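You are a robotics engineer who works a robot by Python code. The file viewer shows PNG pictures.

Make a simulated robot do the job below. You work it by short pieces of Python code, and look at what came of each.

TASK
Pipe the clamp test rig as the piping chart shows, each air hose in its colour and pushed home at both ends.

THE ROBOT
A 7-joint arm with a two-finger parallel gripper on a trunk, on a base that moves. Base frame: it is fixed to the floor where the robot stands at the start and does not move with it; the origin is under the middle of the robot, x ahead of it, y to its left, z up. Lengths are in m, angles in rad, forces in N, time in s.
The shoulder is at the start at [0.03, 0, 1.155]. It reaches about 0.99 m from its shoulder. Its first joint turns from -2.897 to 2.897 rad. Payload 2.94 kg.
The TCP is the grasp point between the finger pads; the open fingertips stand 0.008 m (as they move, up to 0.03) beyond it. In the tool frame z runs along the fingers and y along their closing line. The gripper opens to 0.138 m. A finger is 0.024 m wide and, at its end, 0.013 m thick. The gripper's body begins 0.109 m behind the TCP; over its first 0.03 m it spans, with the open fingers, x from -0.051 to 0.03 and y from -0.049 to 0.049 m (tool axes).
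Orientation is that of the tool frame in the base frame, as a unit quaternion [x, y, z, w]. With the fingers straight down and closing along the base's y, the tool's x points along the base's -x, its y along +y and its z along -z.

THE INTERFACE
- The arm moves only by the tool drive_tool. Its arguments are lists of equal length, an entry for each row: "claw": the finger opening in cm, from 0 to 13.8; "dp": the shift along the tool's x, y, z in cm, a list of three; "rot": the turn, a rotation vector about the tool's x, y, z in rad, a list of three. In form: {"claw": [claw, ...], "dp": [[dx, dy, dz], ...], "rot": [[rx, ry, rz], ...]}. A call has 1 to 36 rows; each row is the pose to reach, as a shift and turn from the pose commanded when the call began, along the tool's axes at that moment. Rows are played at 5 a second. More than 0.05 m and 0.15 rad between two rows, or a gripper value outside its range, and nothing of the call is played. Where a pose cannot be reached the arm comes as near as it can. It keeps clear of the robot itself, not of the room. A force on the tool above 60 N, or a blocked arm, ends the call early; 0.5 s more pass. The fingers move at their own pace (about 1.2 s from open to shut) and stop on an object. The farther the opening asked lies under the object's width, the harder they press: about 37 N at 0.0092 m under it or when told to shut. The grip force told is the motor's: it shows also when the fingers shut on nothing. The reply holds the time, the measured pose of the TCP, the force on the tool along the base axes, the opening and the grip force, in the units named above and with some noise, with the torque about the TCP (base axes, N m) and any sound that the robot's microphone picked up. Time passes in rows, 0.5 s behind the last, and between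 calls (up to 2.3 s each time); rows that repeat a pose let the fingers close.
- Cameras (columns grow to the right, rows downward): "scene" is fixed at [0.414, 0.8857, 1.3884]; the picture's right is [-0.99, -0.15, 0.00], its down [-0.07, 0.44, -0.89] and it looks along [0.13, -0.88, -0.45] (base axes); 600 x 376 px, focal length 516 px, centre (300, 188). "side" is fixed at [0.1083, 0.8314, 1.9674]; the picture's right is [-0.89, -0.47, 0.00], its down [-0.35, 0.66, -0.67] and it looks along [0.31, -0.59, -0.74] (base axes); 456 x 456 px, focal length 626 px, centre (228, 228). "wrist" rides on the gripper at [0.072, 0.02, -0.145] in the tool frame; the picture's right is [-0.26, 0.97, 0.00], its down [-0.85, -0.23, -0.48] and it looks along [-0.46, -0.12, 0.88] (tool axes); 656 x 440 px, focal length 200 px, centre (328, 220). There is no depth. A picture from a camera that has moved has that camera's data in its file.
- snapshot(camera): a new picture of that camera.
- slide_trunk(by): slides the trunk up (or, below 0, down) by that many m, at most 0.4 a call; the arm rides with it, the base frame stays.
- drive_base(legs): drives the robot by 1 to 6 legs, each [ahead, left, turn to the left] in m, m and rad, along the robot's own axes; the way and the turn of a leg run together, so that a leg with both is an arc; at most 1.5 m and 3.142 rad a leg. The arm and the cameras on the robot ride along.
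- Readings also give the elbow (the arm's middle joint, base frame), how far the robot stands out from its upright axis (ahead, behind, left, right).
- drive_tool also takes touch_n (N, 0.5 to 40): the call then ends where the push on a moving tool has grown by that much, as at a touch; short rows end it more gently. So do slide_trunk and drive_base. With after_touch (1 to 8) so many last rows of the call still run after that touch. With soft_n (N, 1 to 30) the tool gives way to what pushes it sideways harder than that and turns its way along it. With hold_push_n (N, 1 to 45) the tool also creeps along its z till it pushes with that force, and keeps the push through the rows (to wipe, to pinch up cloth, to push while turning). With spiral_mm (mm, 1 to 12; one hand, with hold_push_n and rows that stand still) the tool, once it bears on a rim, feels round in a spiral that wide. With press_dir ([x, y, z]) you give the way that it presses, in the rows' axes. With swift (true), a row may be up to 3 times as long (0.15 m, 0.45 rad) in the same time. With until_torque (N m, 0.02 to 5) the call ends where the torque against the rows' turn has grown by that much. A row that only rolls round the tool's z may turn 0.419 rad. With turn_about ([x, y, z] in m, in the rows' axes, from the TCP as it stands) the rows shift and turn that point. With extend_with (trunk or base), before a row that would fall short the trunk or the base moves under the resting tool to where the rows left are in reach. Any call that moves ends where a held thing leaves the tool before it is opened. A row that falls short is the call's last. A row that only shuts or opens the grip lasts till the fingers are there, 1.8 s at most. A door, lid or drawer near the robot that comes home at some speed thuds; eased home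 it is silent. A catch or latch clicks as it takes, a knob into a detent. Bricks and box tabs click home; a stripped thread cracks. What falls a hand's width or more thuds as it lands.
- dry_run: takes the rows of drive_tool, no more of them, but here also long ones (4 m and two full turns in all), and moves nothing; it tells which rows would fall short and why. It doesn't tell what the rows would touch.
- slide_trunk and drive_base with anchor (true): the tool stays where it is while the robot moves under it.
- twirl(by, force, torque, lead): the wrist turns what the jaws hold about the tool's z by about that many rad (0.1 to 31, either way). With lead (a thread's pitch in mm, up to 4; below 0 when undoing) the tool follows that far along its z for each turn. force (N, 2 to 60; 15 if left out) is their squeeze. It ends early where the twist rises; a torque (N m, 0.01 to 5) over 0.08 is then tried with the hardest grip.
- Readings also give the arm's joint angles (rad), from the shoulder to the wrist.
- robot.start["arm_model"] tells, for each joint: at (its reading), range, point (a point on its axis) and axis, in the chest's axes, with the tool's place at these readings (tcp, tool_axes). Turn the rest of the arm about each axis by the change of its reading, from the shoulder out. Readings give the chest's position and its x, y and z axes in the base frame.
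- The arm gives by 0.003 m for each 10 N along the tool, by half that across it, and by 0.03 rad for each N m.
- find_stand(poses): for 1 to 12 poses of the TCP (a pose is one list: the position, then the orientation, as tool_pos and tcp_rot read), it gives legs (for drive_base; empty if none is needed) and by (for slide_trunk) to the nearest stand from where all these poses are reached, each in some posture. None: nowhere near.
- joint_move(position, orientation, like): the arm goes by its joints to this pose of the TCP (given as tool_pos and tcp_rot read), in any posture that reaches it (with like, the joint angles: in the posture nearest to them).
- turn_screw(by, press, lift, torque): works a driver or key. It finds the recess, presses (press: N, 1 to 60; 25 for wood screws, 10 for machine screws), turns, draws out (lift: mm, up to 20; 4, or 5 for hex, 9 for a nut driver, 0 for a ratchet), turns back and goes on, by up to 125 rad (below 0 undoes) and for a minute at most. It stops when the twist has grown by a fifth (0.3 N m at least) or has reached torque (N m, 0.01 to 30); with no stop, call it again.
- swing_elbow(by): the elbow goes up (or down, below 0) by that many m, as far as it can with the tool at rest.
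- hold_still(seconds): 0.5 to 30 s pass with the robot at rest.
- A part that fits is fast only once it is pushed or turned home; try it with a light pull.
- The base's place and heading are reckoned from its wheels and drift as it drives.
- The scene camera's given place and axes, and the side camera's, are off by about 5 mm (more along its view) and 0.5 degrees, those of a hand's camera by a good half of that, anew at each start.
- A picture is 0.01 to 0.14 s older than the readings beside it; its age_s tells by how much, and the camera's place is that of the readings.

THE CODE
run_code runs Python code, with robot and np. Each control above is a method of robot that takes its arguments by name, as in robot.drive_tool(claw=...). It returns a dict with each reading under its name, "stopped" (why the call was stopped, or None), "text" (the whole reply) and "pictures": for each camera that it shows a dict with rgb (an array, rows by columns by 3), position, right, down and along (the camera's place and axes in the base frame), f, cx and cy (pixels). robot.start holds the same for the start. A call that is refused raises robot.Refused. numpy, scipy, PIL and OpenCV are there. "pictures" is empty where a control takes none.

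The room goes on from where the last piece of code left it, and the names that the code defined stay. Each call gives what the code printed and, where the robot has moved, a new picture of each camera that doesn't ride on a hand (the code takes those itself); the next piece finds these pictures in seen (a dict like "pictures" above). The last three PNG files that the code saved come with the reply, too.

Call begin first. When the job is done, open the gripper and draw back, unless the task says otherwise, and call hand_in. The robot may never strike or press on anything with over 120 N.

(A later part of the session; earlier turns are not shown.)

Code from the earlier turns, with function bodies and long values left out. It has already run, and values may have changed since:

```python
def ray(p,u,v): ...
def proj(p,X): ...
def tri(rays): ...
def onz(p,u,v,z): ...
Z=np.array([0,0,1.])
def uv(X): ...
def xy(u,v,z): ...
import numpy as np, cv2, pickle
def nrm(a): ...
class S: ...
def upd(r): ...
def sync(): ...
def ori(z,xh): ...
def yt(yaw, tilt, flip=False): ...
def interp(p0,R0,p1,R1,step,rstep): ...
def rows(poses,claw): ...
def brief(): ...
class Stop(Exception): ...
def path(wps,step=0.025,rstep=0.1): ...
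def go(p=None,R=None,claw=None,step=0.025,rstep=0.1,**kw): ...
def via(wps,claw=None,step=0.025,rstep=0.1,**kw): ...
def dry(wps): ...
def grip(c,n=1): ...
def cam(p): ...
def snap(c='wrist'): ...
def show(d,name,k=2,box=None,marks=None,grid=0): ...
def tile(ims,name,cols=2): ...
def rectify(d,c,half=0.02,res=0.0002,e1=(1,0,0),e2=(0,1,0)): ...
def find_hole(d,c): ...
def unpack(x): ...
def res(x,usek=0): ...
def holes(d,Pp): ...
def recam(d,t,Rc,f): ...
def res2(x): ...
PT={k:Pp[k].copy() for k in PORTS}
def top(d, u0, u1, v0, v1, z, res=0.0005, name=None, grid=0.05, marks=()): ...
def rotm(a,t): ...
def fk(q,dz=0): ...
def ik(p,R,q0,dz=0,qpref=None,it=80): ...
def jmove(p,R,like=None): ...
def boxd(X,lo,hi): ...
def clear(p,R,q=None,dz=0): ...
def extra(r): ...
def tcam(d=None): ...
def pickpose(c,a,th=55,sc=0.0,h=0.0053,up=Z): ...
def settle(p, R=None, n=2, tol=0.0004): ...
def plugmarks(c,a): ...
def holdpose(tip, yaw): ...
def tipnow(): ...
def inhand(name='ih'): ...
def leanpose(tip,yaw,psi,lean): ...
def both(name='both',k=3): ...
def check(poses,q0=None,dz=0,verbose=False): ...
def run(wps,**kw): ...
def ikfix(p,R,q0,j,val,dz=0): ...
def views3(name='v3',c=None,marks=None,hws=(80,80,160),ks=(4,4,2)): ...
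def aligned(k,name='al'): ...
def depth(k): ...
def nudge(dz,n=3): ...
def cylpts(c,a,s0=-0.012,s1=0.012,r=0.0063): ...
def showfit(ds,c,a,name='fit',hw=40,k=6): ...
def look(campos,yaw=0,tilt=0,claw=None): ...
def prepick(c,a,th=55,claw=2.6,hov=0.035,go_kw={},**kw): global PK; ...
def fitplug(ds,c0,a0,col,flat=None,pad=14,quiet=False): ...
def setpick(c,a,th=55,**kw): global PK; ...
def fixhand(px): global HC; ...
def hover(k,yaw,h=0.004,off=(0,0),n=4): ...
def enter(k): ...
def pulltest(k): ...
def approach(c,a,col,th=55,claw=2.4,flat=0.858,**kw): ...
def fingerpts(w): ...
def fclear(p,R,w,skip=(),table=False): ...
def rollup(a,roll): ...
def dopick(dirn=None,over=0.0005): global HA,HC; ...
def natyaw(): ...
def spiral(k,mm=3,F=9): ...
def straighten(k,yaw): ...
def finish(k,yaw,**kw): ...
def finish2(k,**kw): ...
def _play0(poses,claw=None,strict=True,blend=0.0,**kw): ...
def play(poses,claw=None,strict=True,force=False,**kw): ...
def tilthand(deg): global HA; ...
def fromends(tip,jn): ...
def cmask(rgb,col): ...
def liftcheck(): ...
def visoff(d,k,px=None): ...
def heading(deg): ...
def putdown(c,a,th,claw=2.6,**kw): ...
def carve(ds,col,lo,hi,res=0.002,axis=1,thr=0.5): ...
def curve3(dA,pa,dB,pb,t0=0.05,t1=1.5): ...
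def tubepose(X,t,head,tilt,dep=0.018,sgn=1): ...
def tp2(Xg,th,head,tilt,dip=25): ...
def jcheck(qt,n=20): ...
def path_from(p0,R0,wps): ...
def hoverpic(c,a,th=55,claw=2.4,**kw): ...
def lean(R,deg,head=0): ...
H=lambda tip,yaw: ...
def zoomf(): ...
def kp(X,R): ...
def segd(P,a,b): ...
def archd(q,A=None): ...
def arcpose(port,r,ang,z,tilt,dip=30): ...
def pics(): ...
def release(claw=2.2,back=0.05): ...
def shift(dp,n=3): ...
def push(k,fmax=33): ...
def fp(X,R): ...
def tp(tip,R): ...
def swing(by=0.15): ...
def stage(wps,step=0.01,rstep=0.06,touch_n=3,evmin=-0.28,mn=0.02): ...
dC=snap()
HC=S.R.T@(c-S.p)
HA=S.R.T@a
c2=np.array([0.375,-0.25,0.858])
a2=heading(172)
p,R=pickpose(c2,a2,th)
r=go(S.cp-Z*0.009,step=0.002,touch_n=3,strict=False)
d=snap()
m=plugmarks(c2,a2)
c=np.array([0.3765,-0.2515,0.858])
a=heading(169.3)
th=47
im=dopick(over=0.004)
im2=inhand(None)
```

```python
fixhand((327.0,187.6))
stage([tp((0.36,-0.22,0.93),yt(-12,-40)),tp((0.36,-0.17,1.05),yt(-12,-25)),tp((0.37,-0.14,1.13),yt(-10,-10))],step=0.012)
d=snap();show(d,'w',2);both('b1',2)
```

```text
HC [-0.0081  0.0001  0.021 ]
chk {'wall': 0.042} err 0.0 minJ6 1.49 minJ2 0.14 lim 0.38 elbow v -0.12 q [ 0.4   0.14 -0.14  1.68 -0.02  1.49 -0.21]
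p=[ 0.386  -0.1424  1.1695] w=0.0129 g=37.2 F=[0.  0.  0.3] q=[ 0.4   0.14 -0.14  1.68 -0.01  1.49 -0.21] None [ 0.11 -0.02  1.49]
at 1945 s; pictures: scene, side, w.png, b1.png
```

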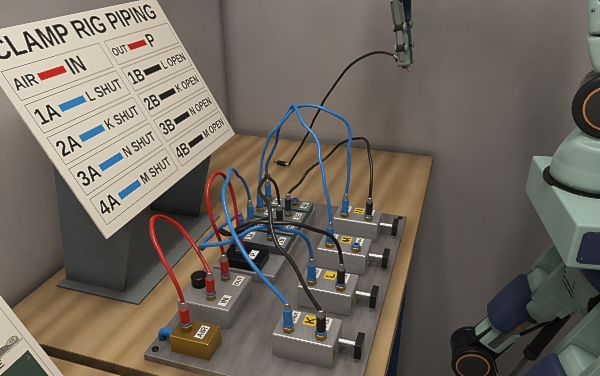

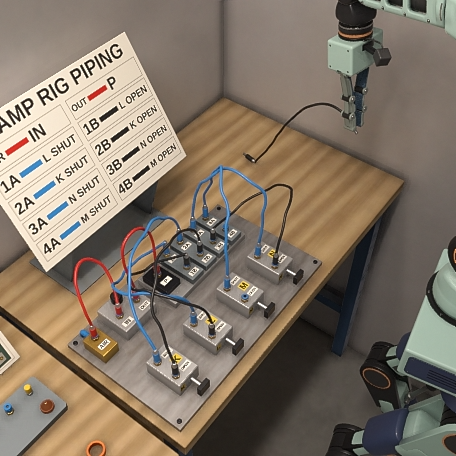

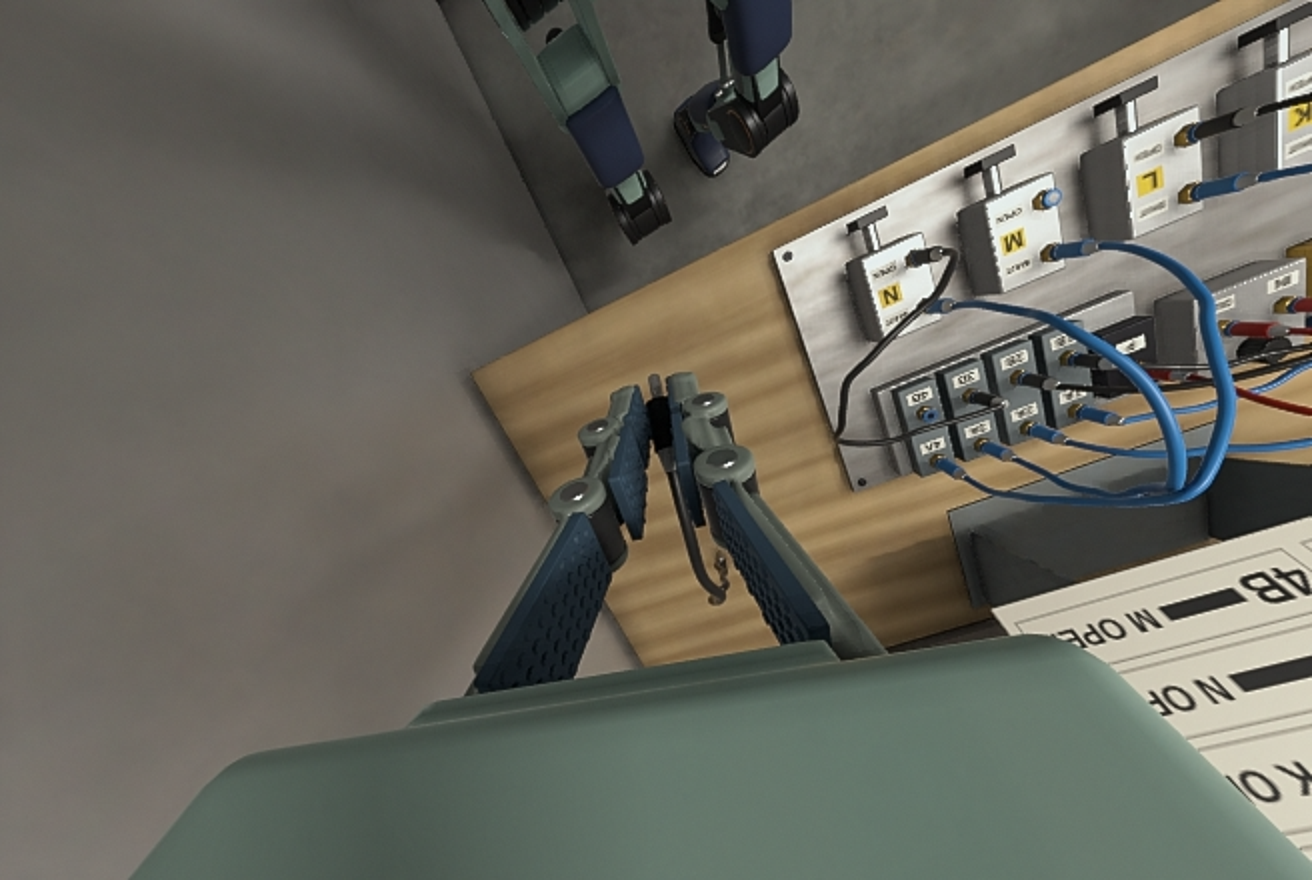

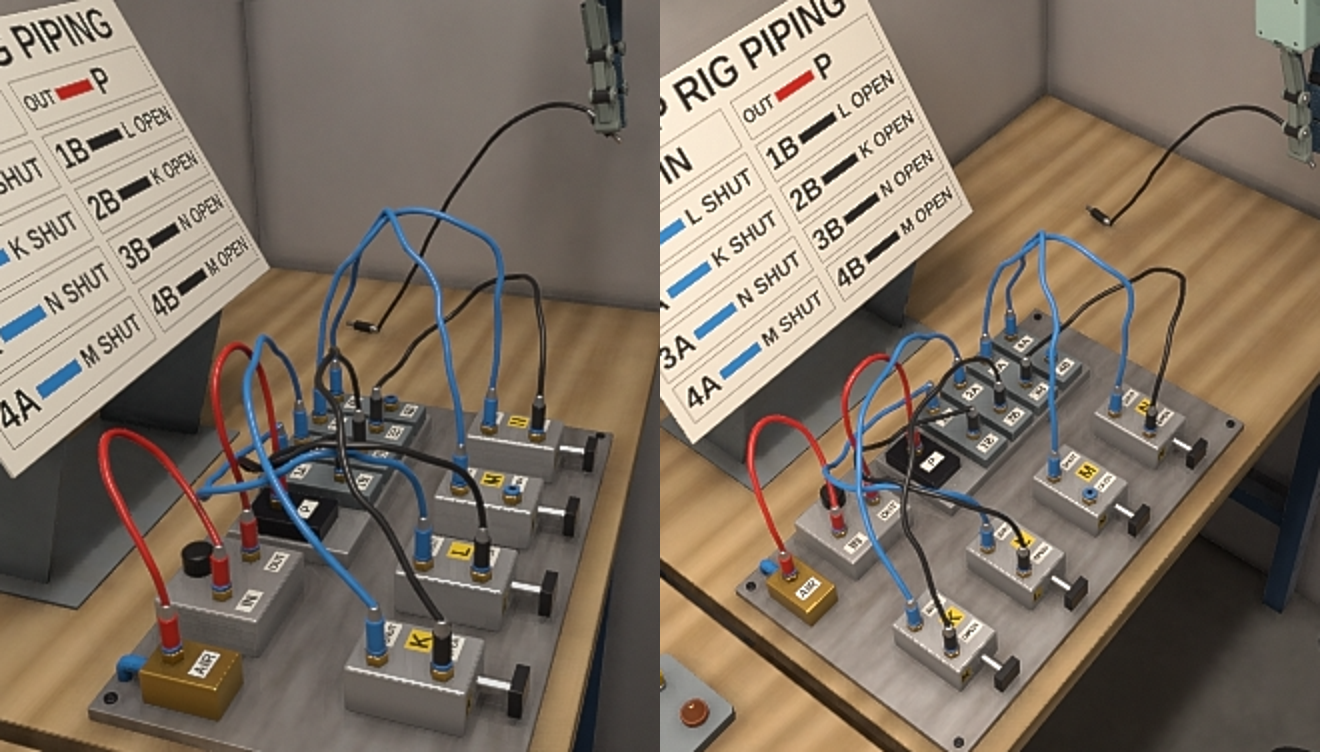

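```python
stage([tp((0.385,-0.13,1.16),yt(-30,-10)),tp((0.42,-0.10,1.165),yt(-58,-10))],step=0.008,rstep=0.05)
upd(robot.hold_still(seconds=1))
d=snap();show(d,'w',2);both('b1',2)
```

```text
chk {} err 0.0 minJ6 1.51 minJ2 0.15 lim 0.42 elbow v -0.02 q [ 0.35  0.19 -0.2   1.52  0.14  1.57  0.61]
p=[ 0.4297 -0.113   1.2029] w=0.0129 g=37.1 F=[ 1.1  0.1 -1.1] q=[ 0.35  0.19 -0.2   1.52  0.14  1.58  0.61] None [ 0.13 -0.02  1.49]
at 1950 s; pictures: scene, side, w.png, b1.png
```

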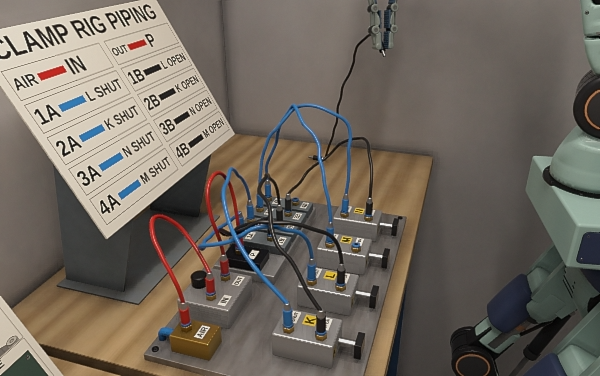

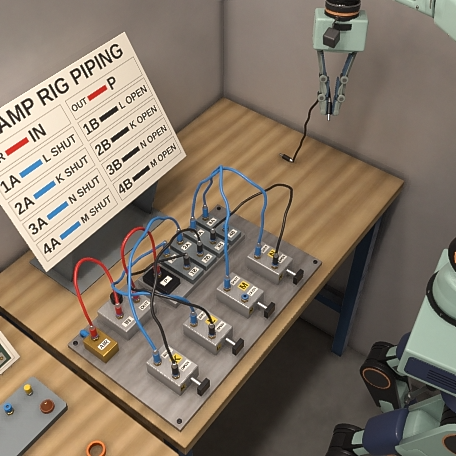

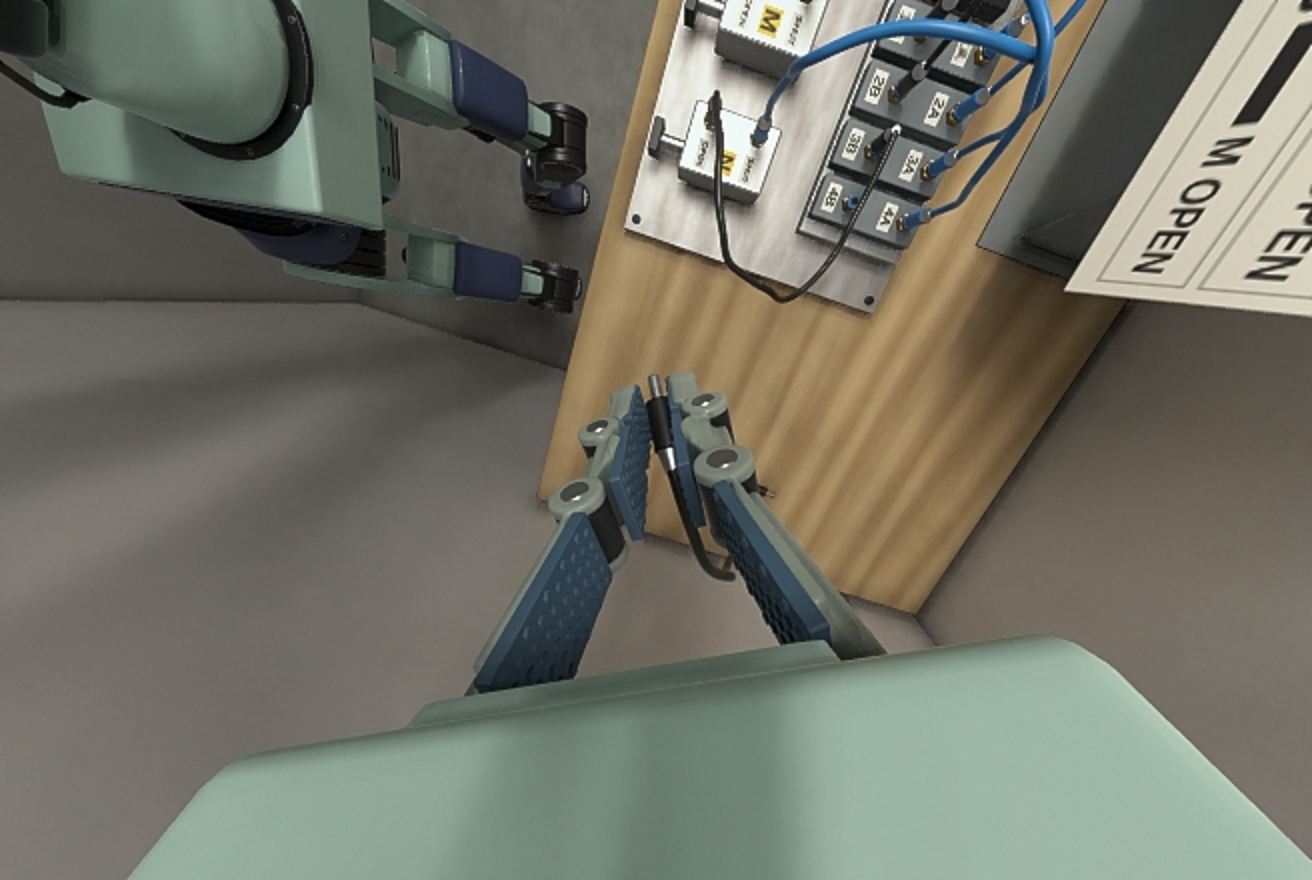

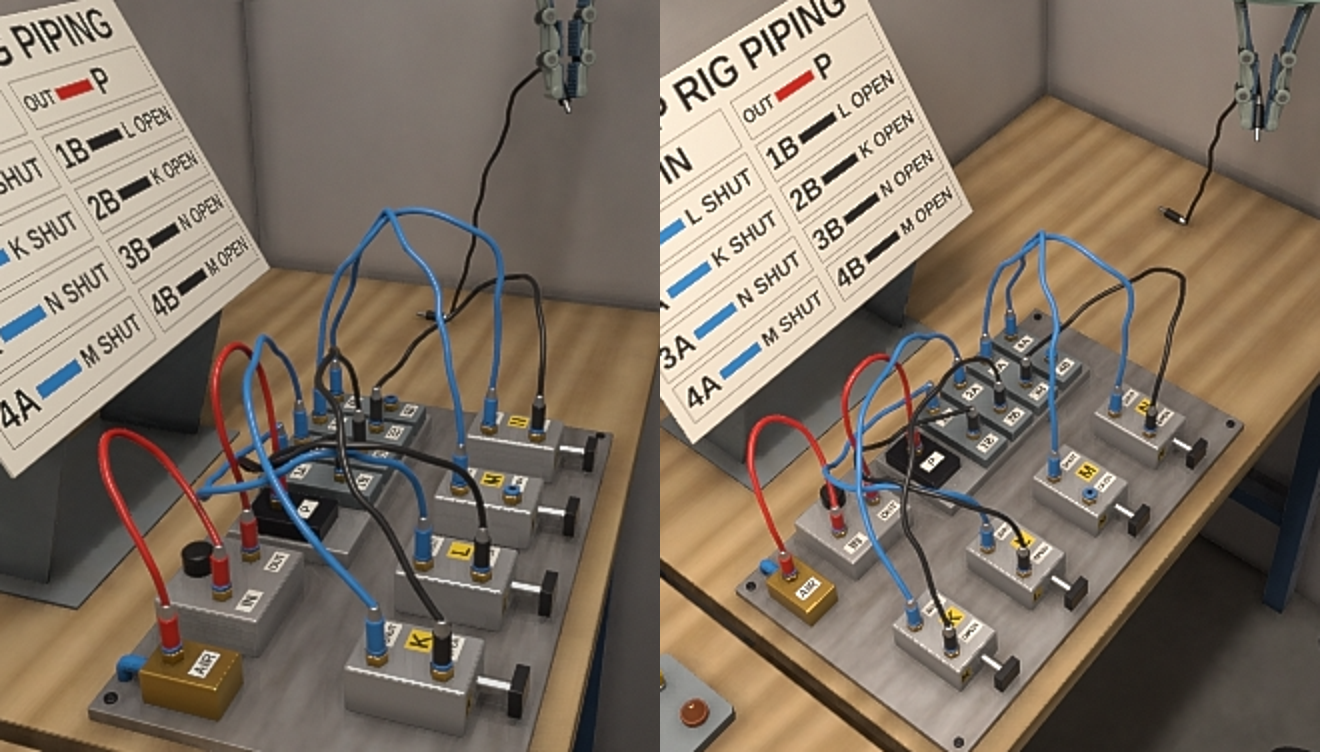

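```python
stage([tp((0.42,-0.11,1.225),yt(-60,-10)),tp((0.42,-0.135,1.23),yt(-62,-10))],step=0.006,rstep=0.05)
upd(robot.hold_still(seconds=2))
ims=pics()
stage([tp((0.425,-0.125,1.20),yt(-62,-10)),tp((0.43,-0.07,1.15),yt(-62,-8))],step=0.006,rstep=0.05)
upd(robot.hold_still(seconds=1))
tile(ims+pics(),'b1',2)
```

```text
chk {} err 0.0 minJ6 1.63 minJ2 0.19 lim 0.23 elbow v -0.03 q [ 0.41  0.24 -0.24  1.28  0.16  1.77  0.61]
p=[ 0.4266 -0.1491  1.2665] w=0.0129 g=36.8 F=[ 0.4  0.3 -0.5] q=[ 0.41  0.24 -0.24  1.28  0.16  1.78  0.61] None [ 0.14 -0.03  1.48]
chk {} err 0.0 minJ6 1.49 minJ2 0.16 lim 0.28 elbow v -0.03 q [ 0.28  0.16 -0.18  1.59  0.13  1.49  0.76]
p=[ 0.4385 -0.0831  1.1885] w=0.0129 g=36.5 F=[ 0.3  0.7 -0.5] q=[ 0.28  0.17 -0.18  1.59  0.13  1.49  0.76] None [ 0.12 -0.01  1.49]
at 1961 s; pictures: scene, side, b1.png
```

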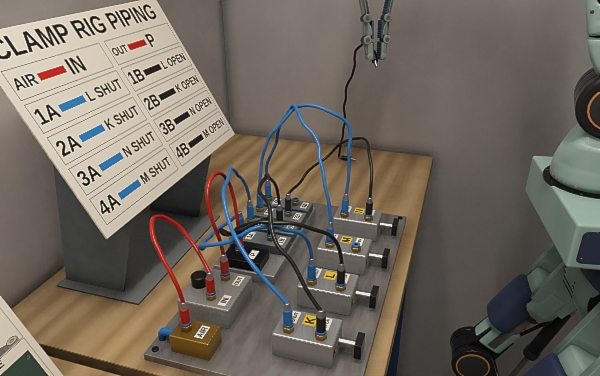

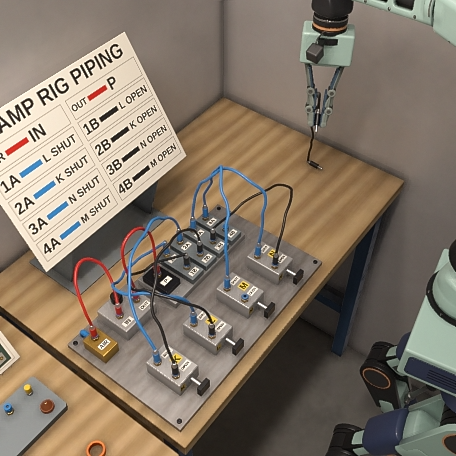

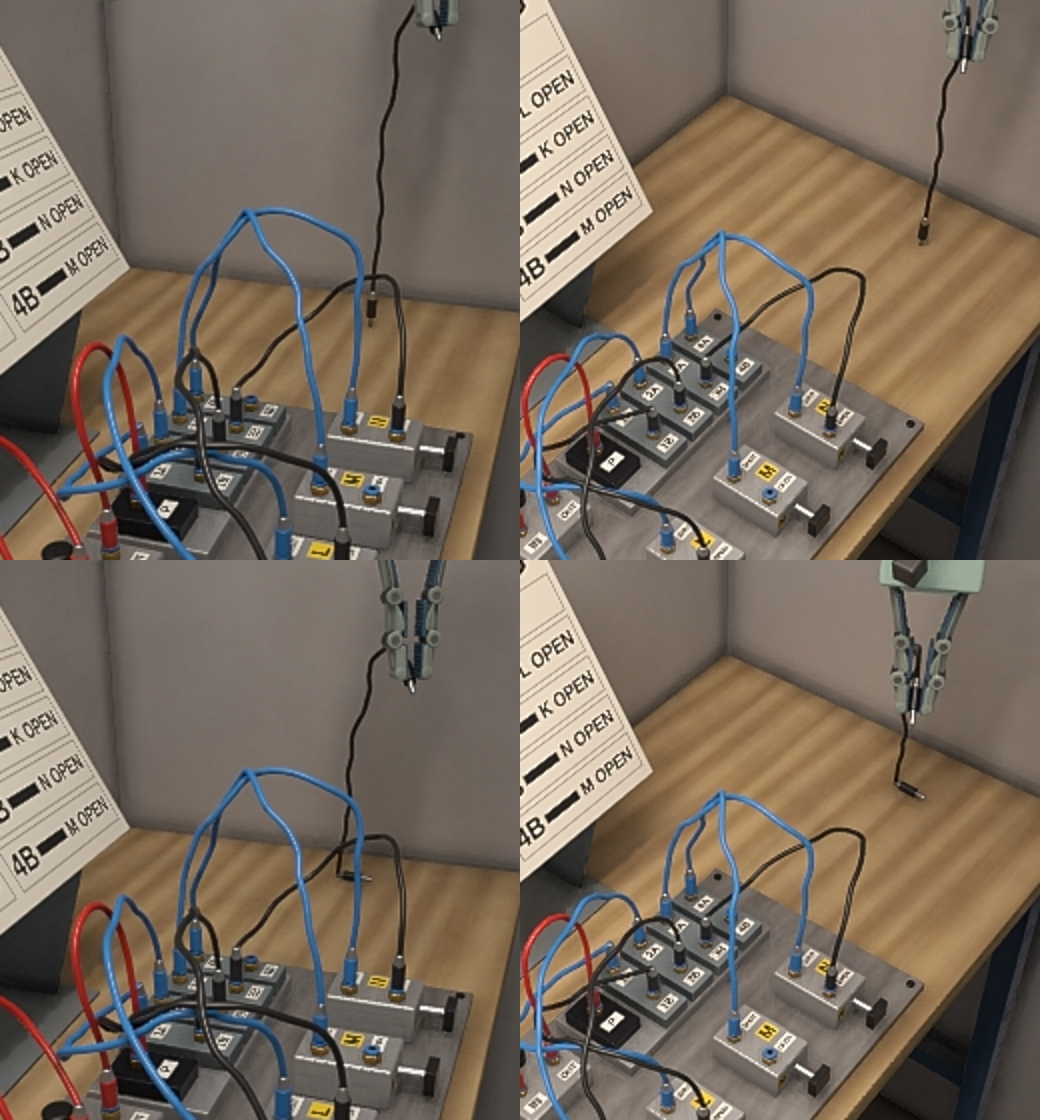

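```python
pa=np.array([(895,132),(880,168),(865,200),(848,235),(828,263),(805,287),(780,300),(755,288),(735,272),(722,240),(718,190),(717,140),(716,95)])/2
pb=np.array([(748,550),(725,512),(710,480),(701,445),(700,420),(712,396),(735,391),(760,392),(810,385),(850,383),(900,412),(935,440),(960,466)])/2
try:
    C3=curve3(d,pa,dC,pb);print(np.round(C3,3) if C3 is not None else None)
except Exception as e: print(e)
```

```text
[0.5509 0.1214 0.9416] 0.1
[0.5494 0.0921 0.9473] 0.0
[0.5489 0.0673 0.9454] 0.1
[0.5448 0.0359 0.9534] 0.1
[0.5383 0.0102 0.9521] 0.1
[ 0.527  -0.0146  0.9528] 0.2
[ 0.5036 -0.0343  0.9807] 0.1
[ 0.4747 -0.0347  1.012 ] 0.0
[ 0.4495 -0.0352  1.072 ] 0.1
[ 0.4393 -0.0053  0.9829] 0.1
[0.4233 0.0198 1.0143] 0.1
[0.4118 0.0491 1.0133] 0.1
[0.4005 0.0849 0.9861] 3.6
[[ 0.551  0.121  0.942]
 [ 0.549  0.092  0.947]
 [ 0.549  0.067  0.945]
 [ 0.545  0.036  0.953]
 [ 0.538  0.01   0.952]
 [ 0.527 -0.015  0.953]
 [ 0.504 -0.034  0.981]
 [ 0.475 -0.035  1.012]
 [ 0.45  -0.035  1.072]
 [ 0.439 -0.005  0.983]
 [ 0.423  0.02   1.014]
 [ 0.412  0.049  1.013]
 [ 0.4    0.085  0.986]]
at 1961 s; pictures: none, as the robot has not moved
```

```python
stage([tp((0.48,-0.08,1.11),yt(-25,5)),tp((0.54,-0.08,1.06),yt(10,22))],step=0.01,rstep=0.06)
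ims=pics()
stage([tp((0.58,-0.07,1.01),yt(45,35))],step=0.01,rstep=0.06)
tile(ims+pics(),'b1',2);d=snap();show(d,'w',2)
```

```text
chk {} err 0.0 minJ6 0.74 minJ2 0.15 lim 0.56 elbow v -0.02 q [ 0.38  0.16 -0.03  1.9   0.24  0.74 -0.58]
p=[ 0.5336 -0.0808  1.103 ] w=0.0129 g=36.9 F=[-0.3  0.6  0.6] q=[ 0.39  0.16 -0.03  1.9   0.25  0.74 -0.59] None [ 0.12 -0.02  1.49]
chk {} err 0.0 minJ6 0.71 minJ2 0.18 lim 0.66 elbow v -0.08 q [ 0.71  0.41  0.15  1.82  0.72  0.82 -1.68]
p=[ 0.5684 -0.081   1.0492] w=0.0129 g=36.7 F=[-0.4 -0.1  0.7] q=[ 0.72  0.4   0.16  1.82  0.73  0.82 -1.69] None [ 0.18 -0.08  1.46]
at 1971 s; pictures: scene, side, b1.png, w.png
```

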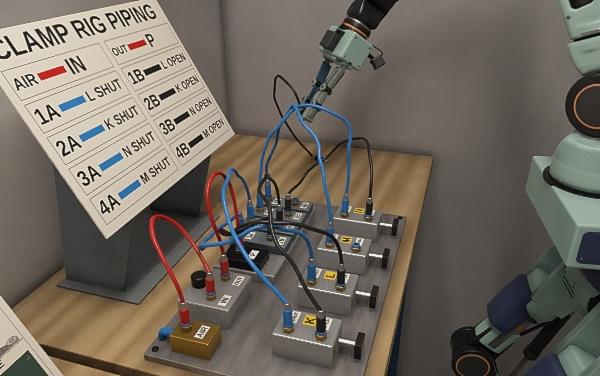

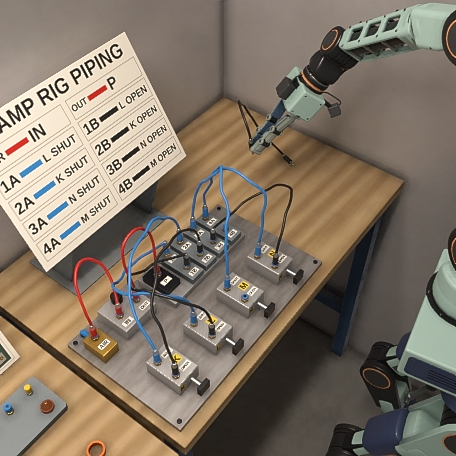

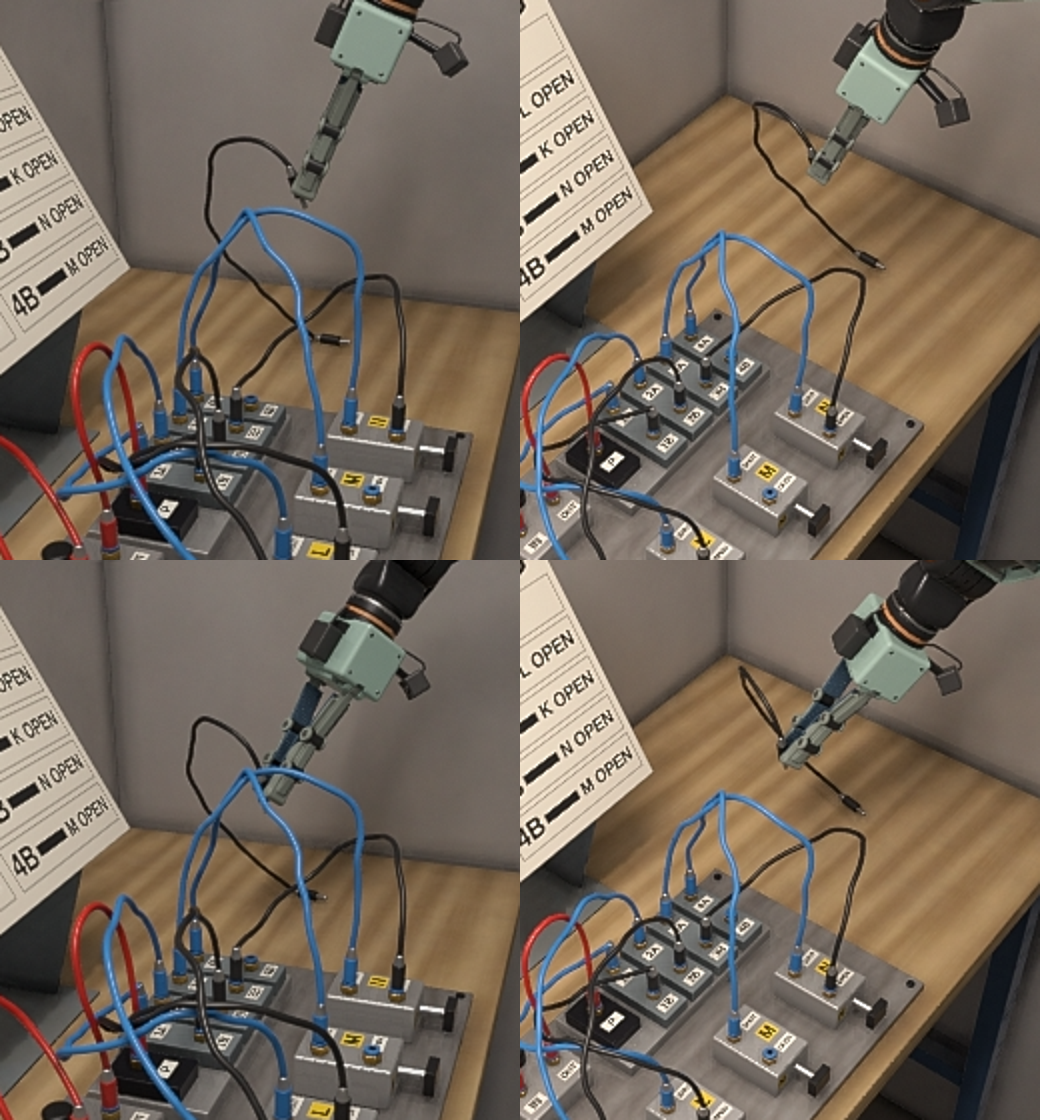

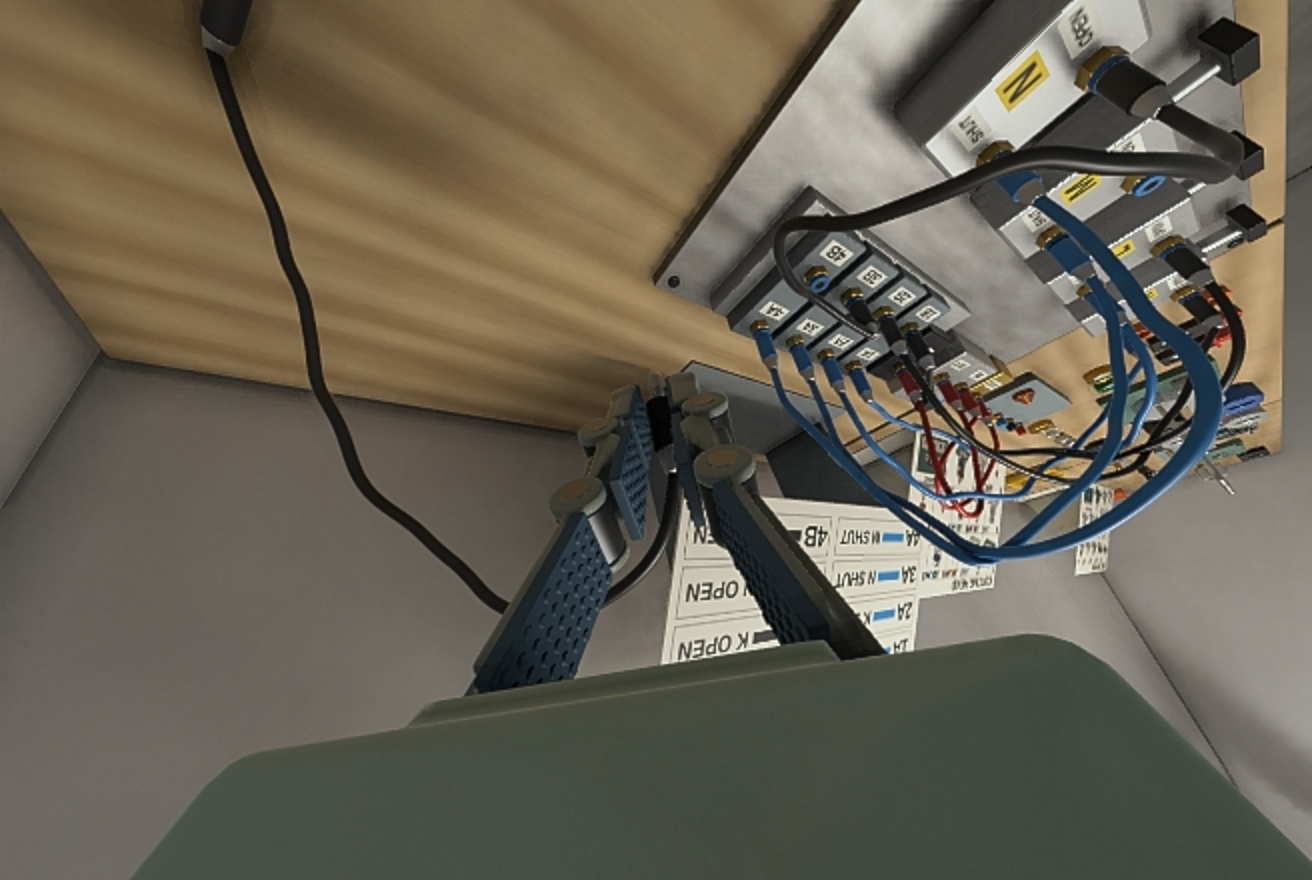

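```python
yaw=68
stage([H((0.60,-0.06,0.975),62),H((0.605,-0.045,0.93),70)],step=0.008,rstep=0.05,touch_n=2.5)
ims=pics()
stage([H((0.592,0.015,0.921),70)],step=0.006,rstep=0.05,touch_n=2.5)
tile(ims+pics(),'b1',2);d=snap();show(d,'w',2)
```

```text
chk {} err 0.0 minJ6 0.86 minJ2 0.46 lim 0.79 elbow v -0.15 q [ 0.78  0.79  0.24  1.52  0.69  1.04 -2.08]
p=[ 0.5979 -0.0635  0.9671] w=0.0131 g=36.5 F=[-0.3  0.2 -0.9] q=[ 0.78  0.79  0.25  1.52  0.68  1.04 -2.07] None [ 0.26 -0.15  1.37]
chk {} err 0.0 minJ6 0.9 minJ2 0.74 lim 0.89 elbow v -0.14 q [ 0.73  0.74  0.3   1.68  0.74  0.9  -2.09]
p=[ 0.5832 -0.0031  0.9591] w=0.0131 g=36.9 F=[-0.5 -0.3 -0.2] q=[ 0.74  0.74  0.3   1.68  0.73  0.9  -2.08] None [ 0.26 -0.13  1.38]
at 1979 s; pictures: scene, side, b1.png, w.png
```

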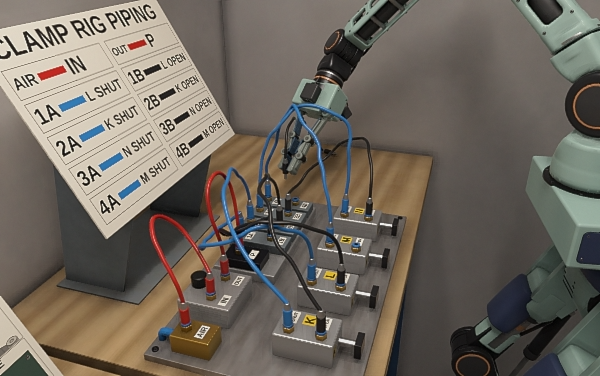

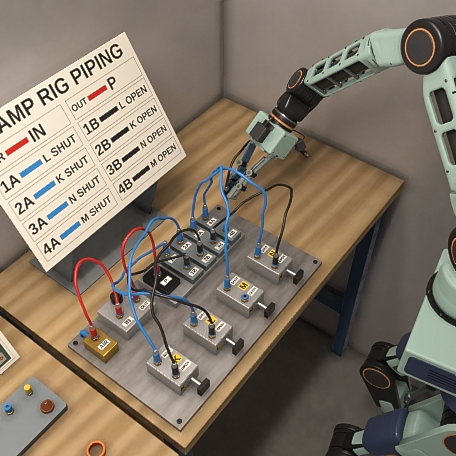

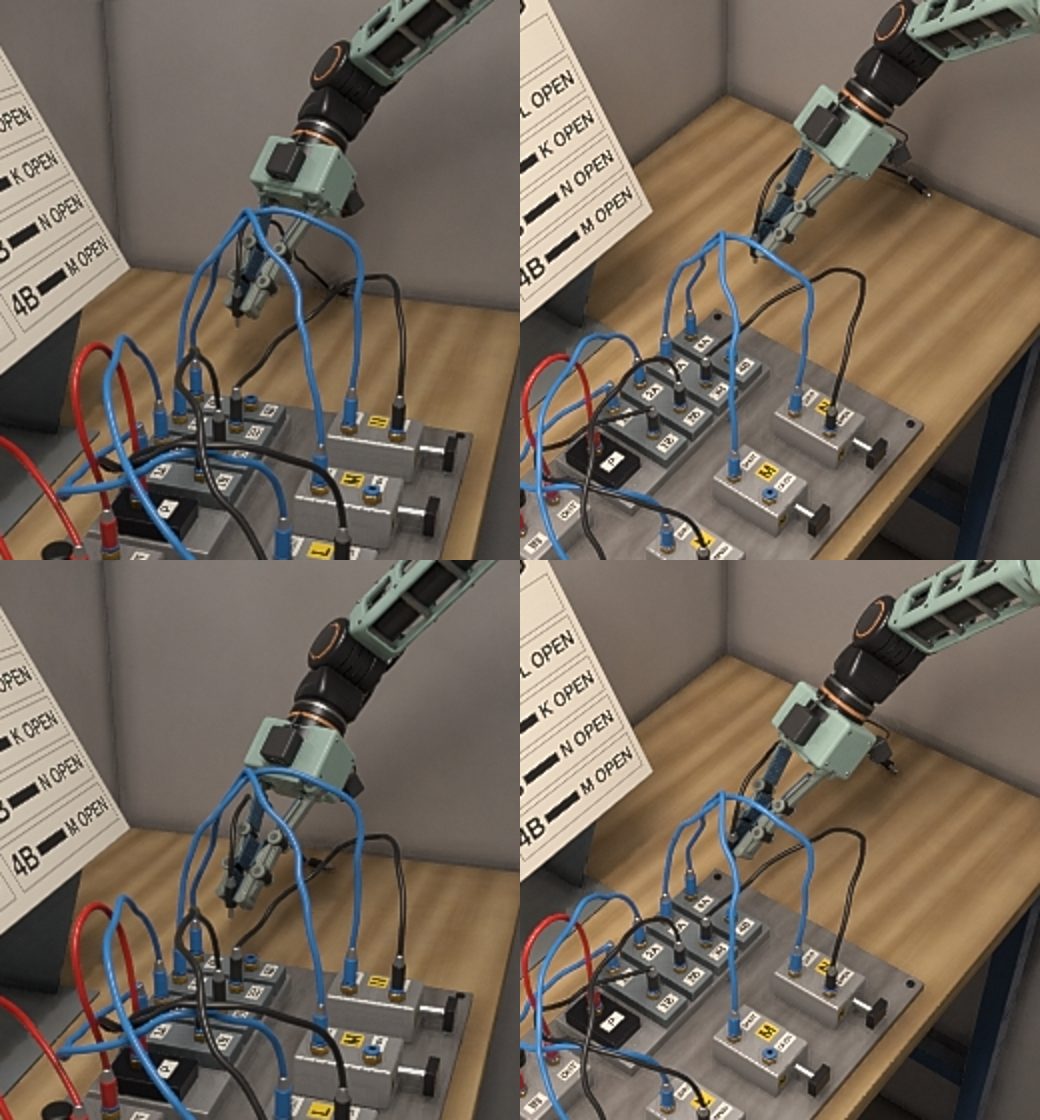

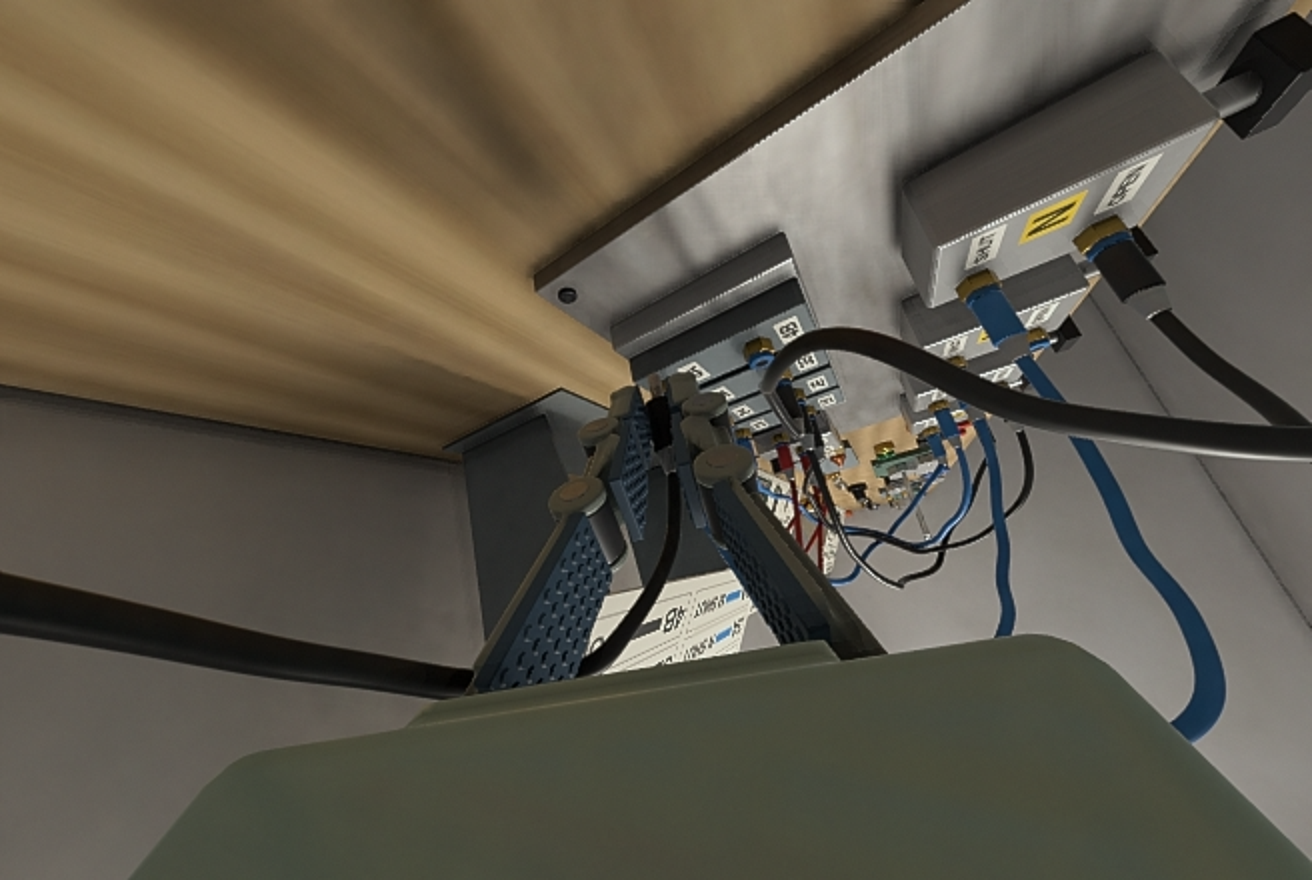

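```python
yaw=70
stage([H((0.565,0.035,0.921),70)],step=0.005,touch_n=2.5,mn=0.005)
i1=show(snap(),None,2,(200,80,560,330))
stage([H((0.553,0.06,0.921),70),H(PT['4B']+[0,0,0.010],70)],step=0.004,touch_n=2.5,mn=0.005)
tile([i1,show(snap(),None,2,(200,80,560,330))],'w');d=aligned('4B');both('b1',2)
```

```text
chk {} err 0.0 minJ6 0.84 minJ2 0.68 lim 0.76 elbow v -0.13 q [ 0.76  0.68  0.33  1.81  0.78  0.84 -2.13]
p=[0.5576 0.0175 0.9583] w=0.013 g=36.4 F=[-1.1  0.5 -0.4] q=[ 0.76  0.68  0.34  1.81  0.77  0.84 -2.13] None [ 0.24 -0.12  1.4 ]
chk {'rig': 0.053} err 0.0 minJ6 0.76 minJ2 0.64 lim 0.66 elbow v -0.12 q [ 0.73  0.64  0.38  1.9   0.83  0.76 -2.14]
p=[0.5436 0.0555 0.9587] w=0.013 g=36.5 F=[-0.6 -0.1 -0.7] q=[ 0.73  0.64  0.38  1.9   0.82  0.76 -2.13] None [ 0.24 -0.12  1.41]
at 1983 s; pictures: scene, side, w.png, al.png, b1.png
```

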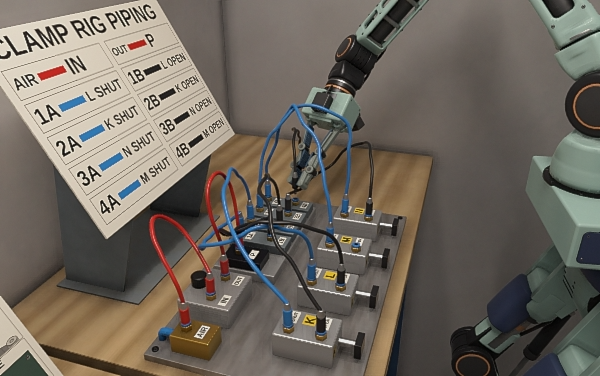

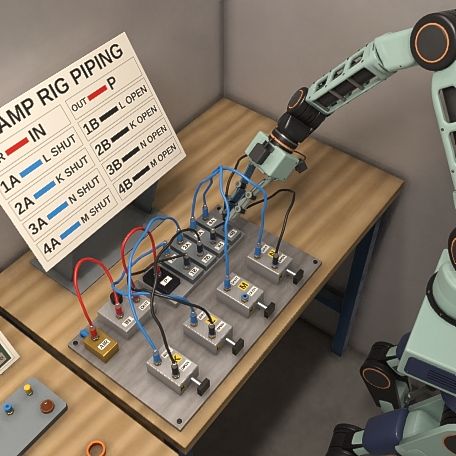

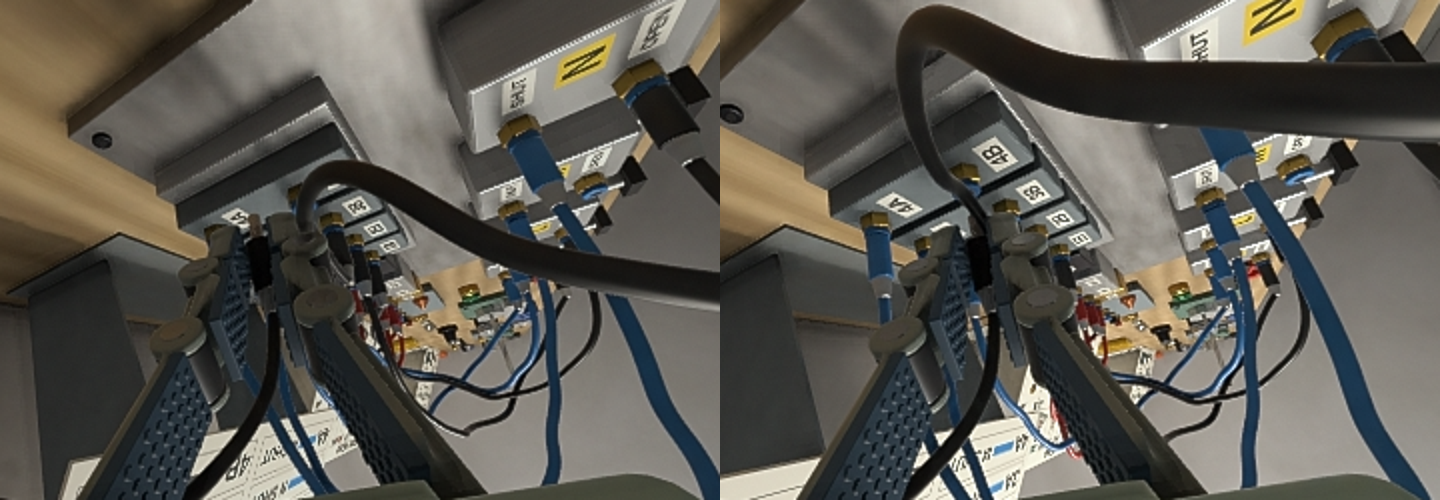

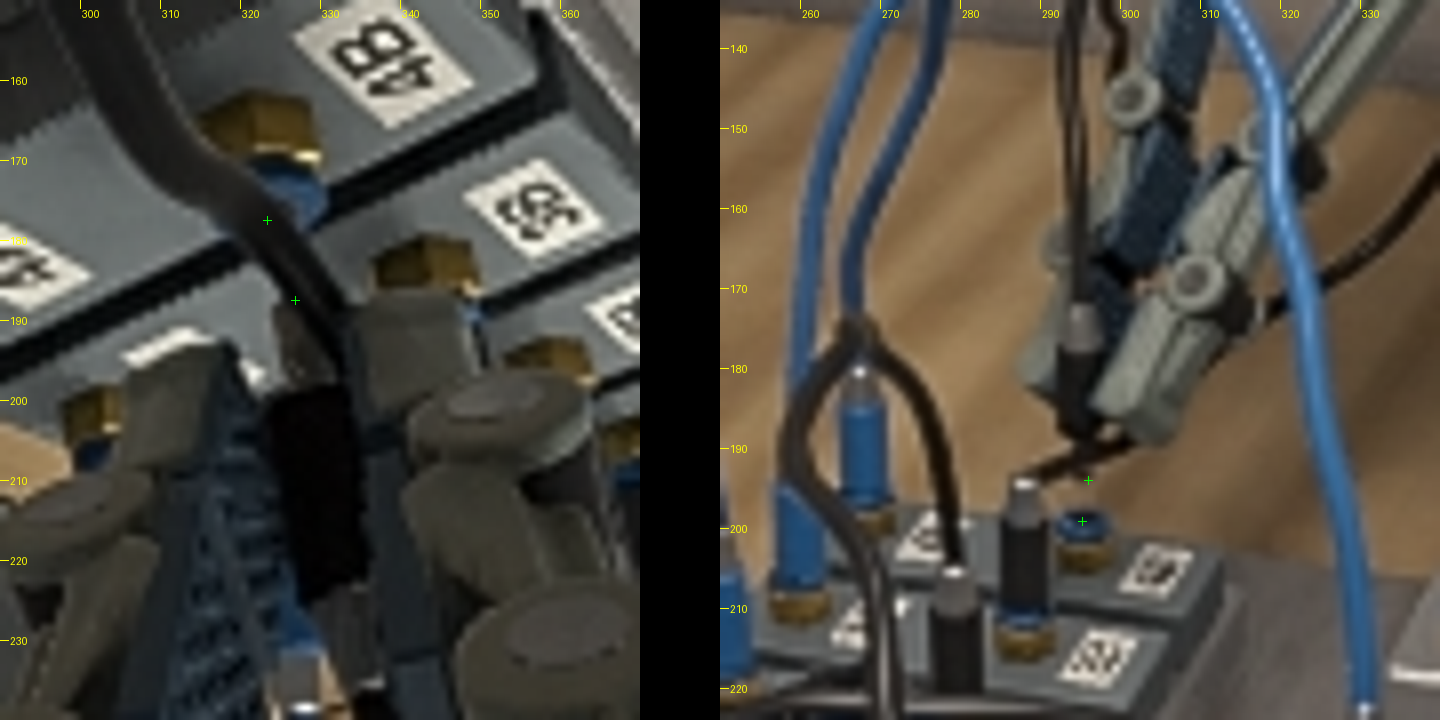

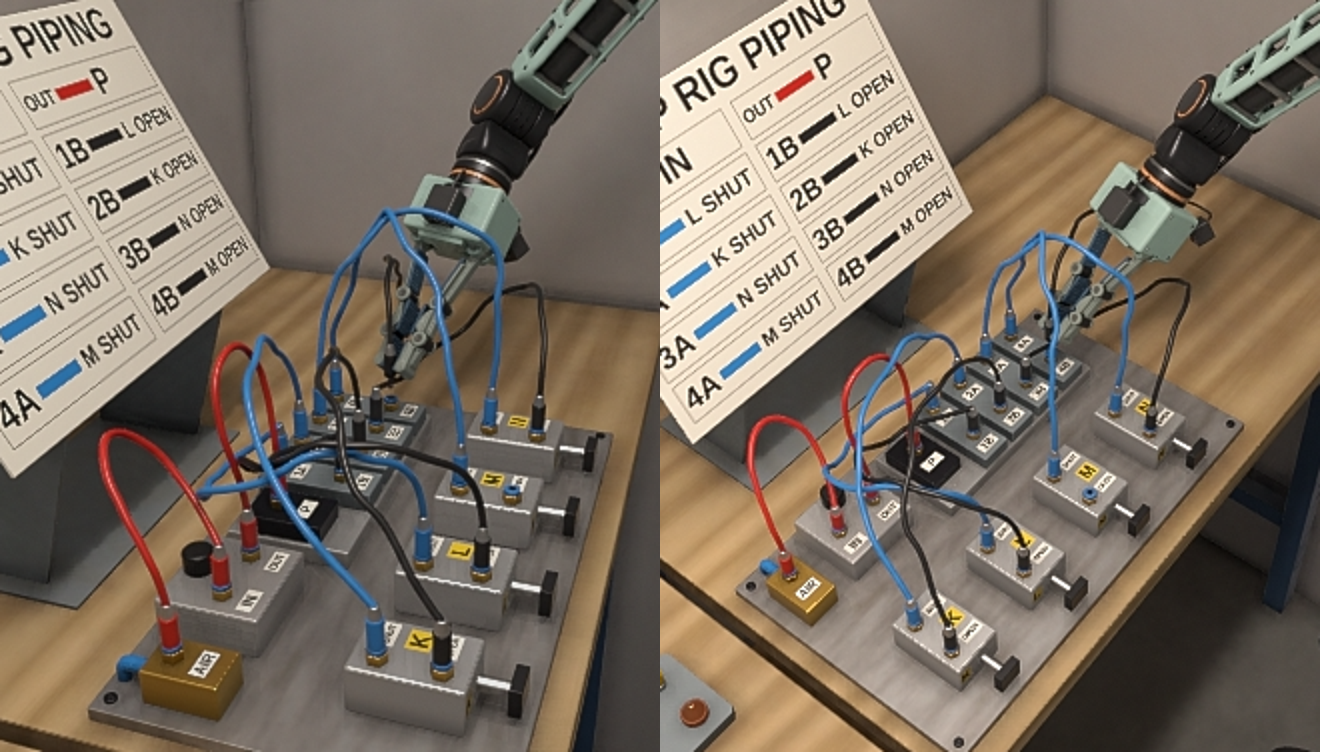

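```python
stage([H((0.57,0.04,0.923),70),H((0.595,0.01,0.921),70)],step=0.006,touch_n=2.5,mn=0.005)
i1=show(snap(),None,2,(200,80,560,330))
print(fclear(*H((0.548,0.022,0.884),72),0.013),fclear(*H((0.595,0.018,0.884),72),0.013))
stage([H((0.595,0.018,0.884),72)],step=0.005,touch_n=2.5,mn=0.0)
i2=show(snap(),None,2,(200,80,560,330))
stage([H((0.552,0.022,0.884),72)],step=0.004,touch_n=2.5,mn=0.0)
tile([i1,i2,show(snap(),None,2,(200,80,560,330))],'w');both('b1',2)
```

```text
chk {'rig': 0.059} err 0.0 minJ6 0.8 minJ2 0.66 lim 0.72 elbow v -0.13 q [ 0.75  0.75  0.3   1.66  0.72  0.91 -2.08]
p=[ 0.5882 -0.0085  0.958 ] w=0.013 g=36.6 F=[-0.5  1.1 -0.6] q=[ 0.75  0.75  0.31  1.65  0.72  0.92 -2.07] None [ 0.26 -0.14  1.38]
(0.0248, 9, 0.893) (0.0283, 9, 0.893)
chk {} err 0.0 minJ6 0.87 minJ2 0.79 lim 0.87 elbow v -0.14 q [ 0.74  0.83  0.32  1.64  0.71  0.87 -2.13]
p=[ 0.5876 -0.0004  0.9224] w=0.013 g=36.5 F=[-1.5  1.1 -0.4] q=[ 0.74  0.83  0.32  1.64  0.7   0.88 -2.12] None [ 0.28 -0.15  1.36]
chk {'rig': 0.057} err 0.0 minJ6 0.81 minJ2 0.76 lim 0.76 elbow v -0.15 q [ 0.8   0.76  0.35  1.81  0.74  0.81 -2.21]
p=[0.5458 0.0027 0.9211] w=0.013 g=37.3 F=[ 0.1 -1.9 -0.9] q=[ 0.8   0.76  0.35  1.81  0.74  0.82 -2.21] None [ 0.25 -0.15  1.38]
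at 1992 s; pictures: scene, side, w.png, b1.png
```

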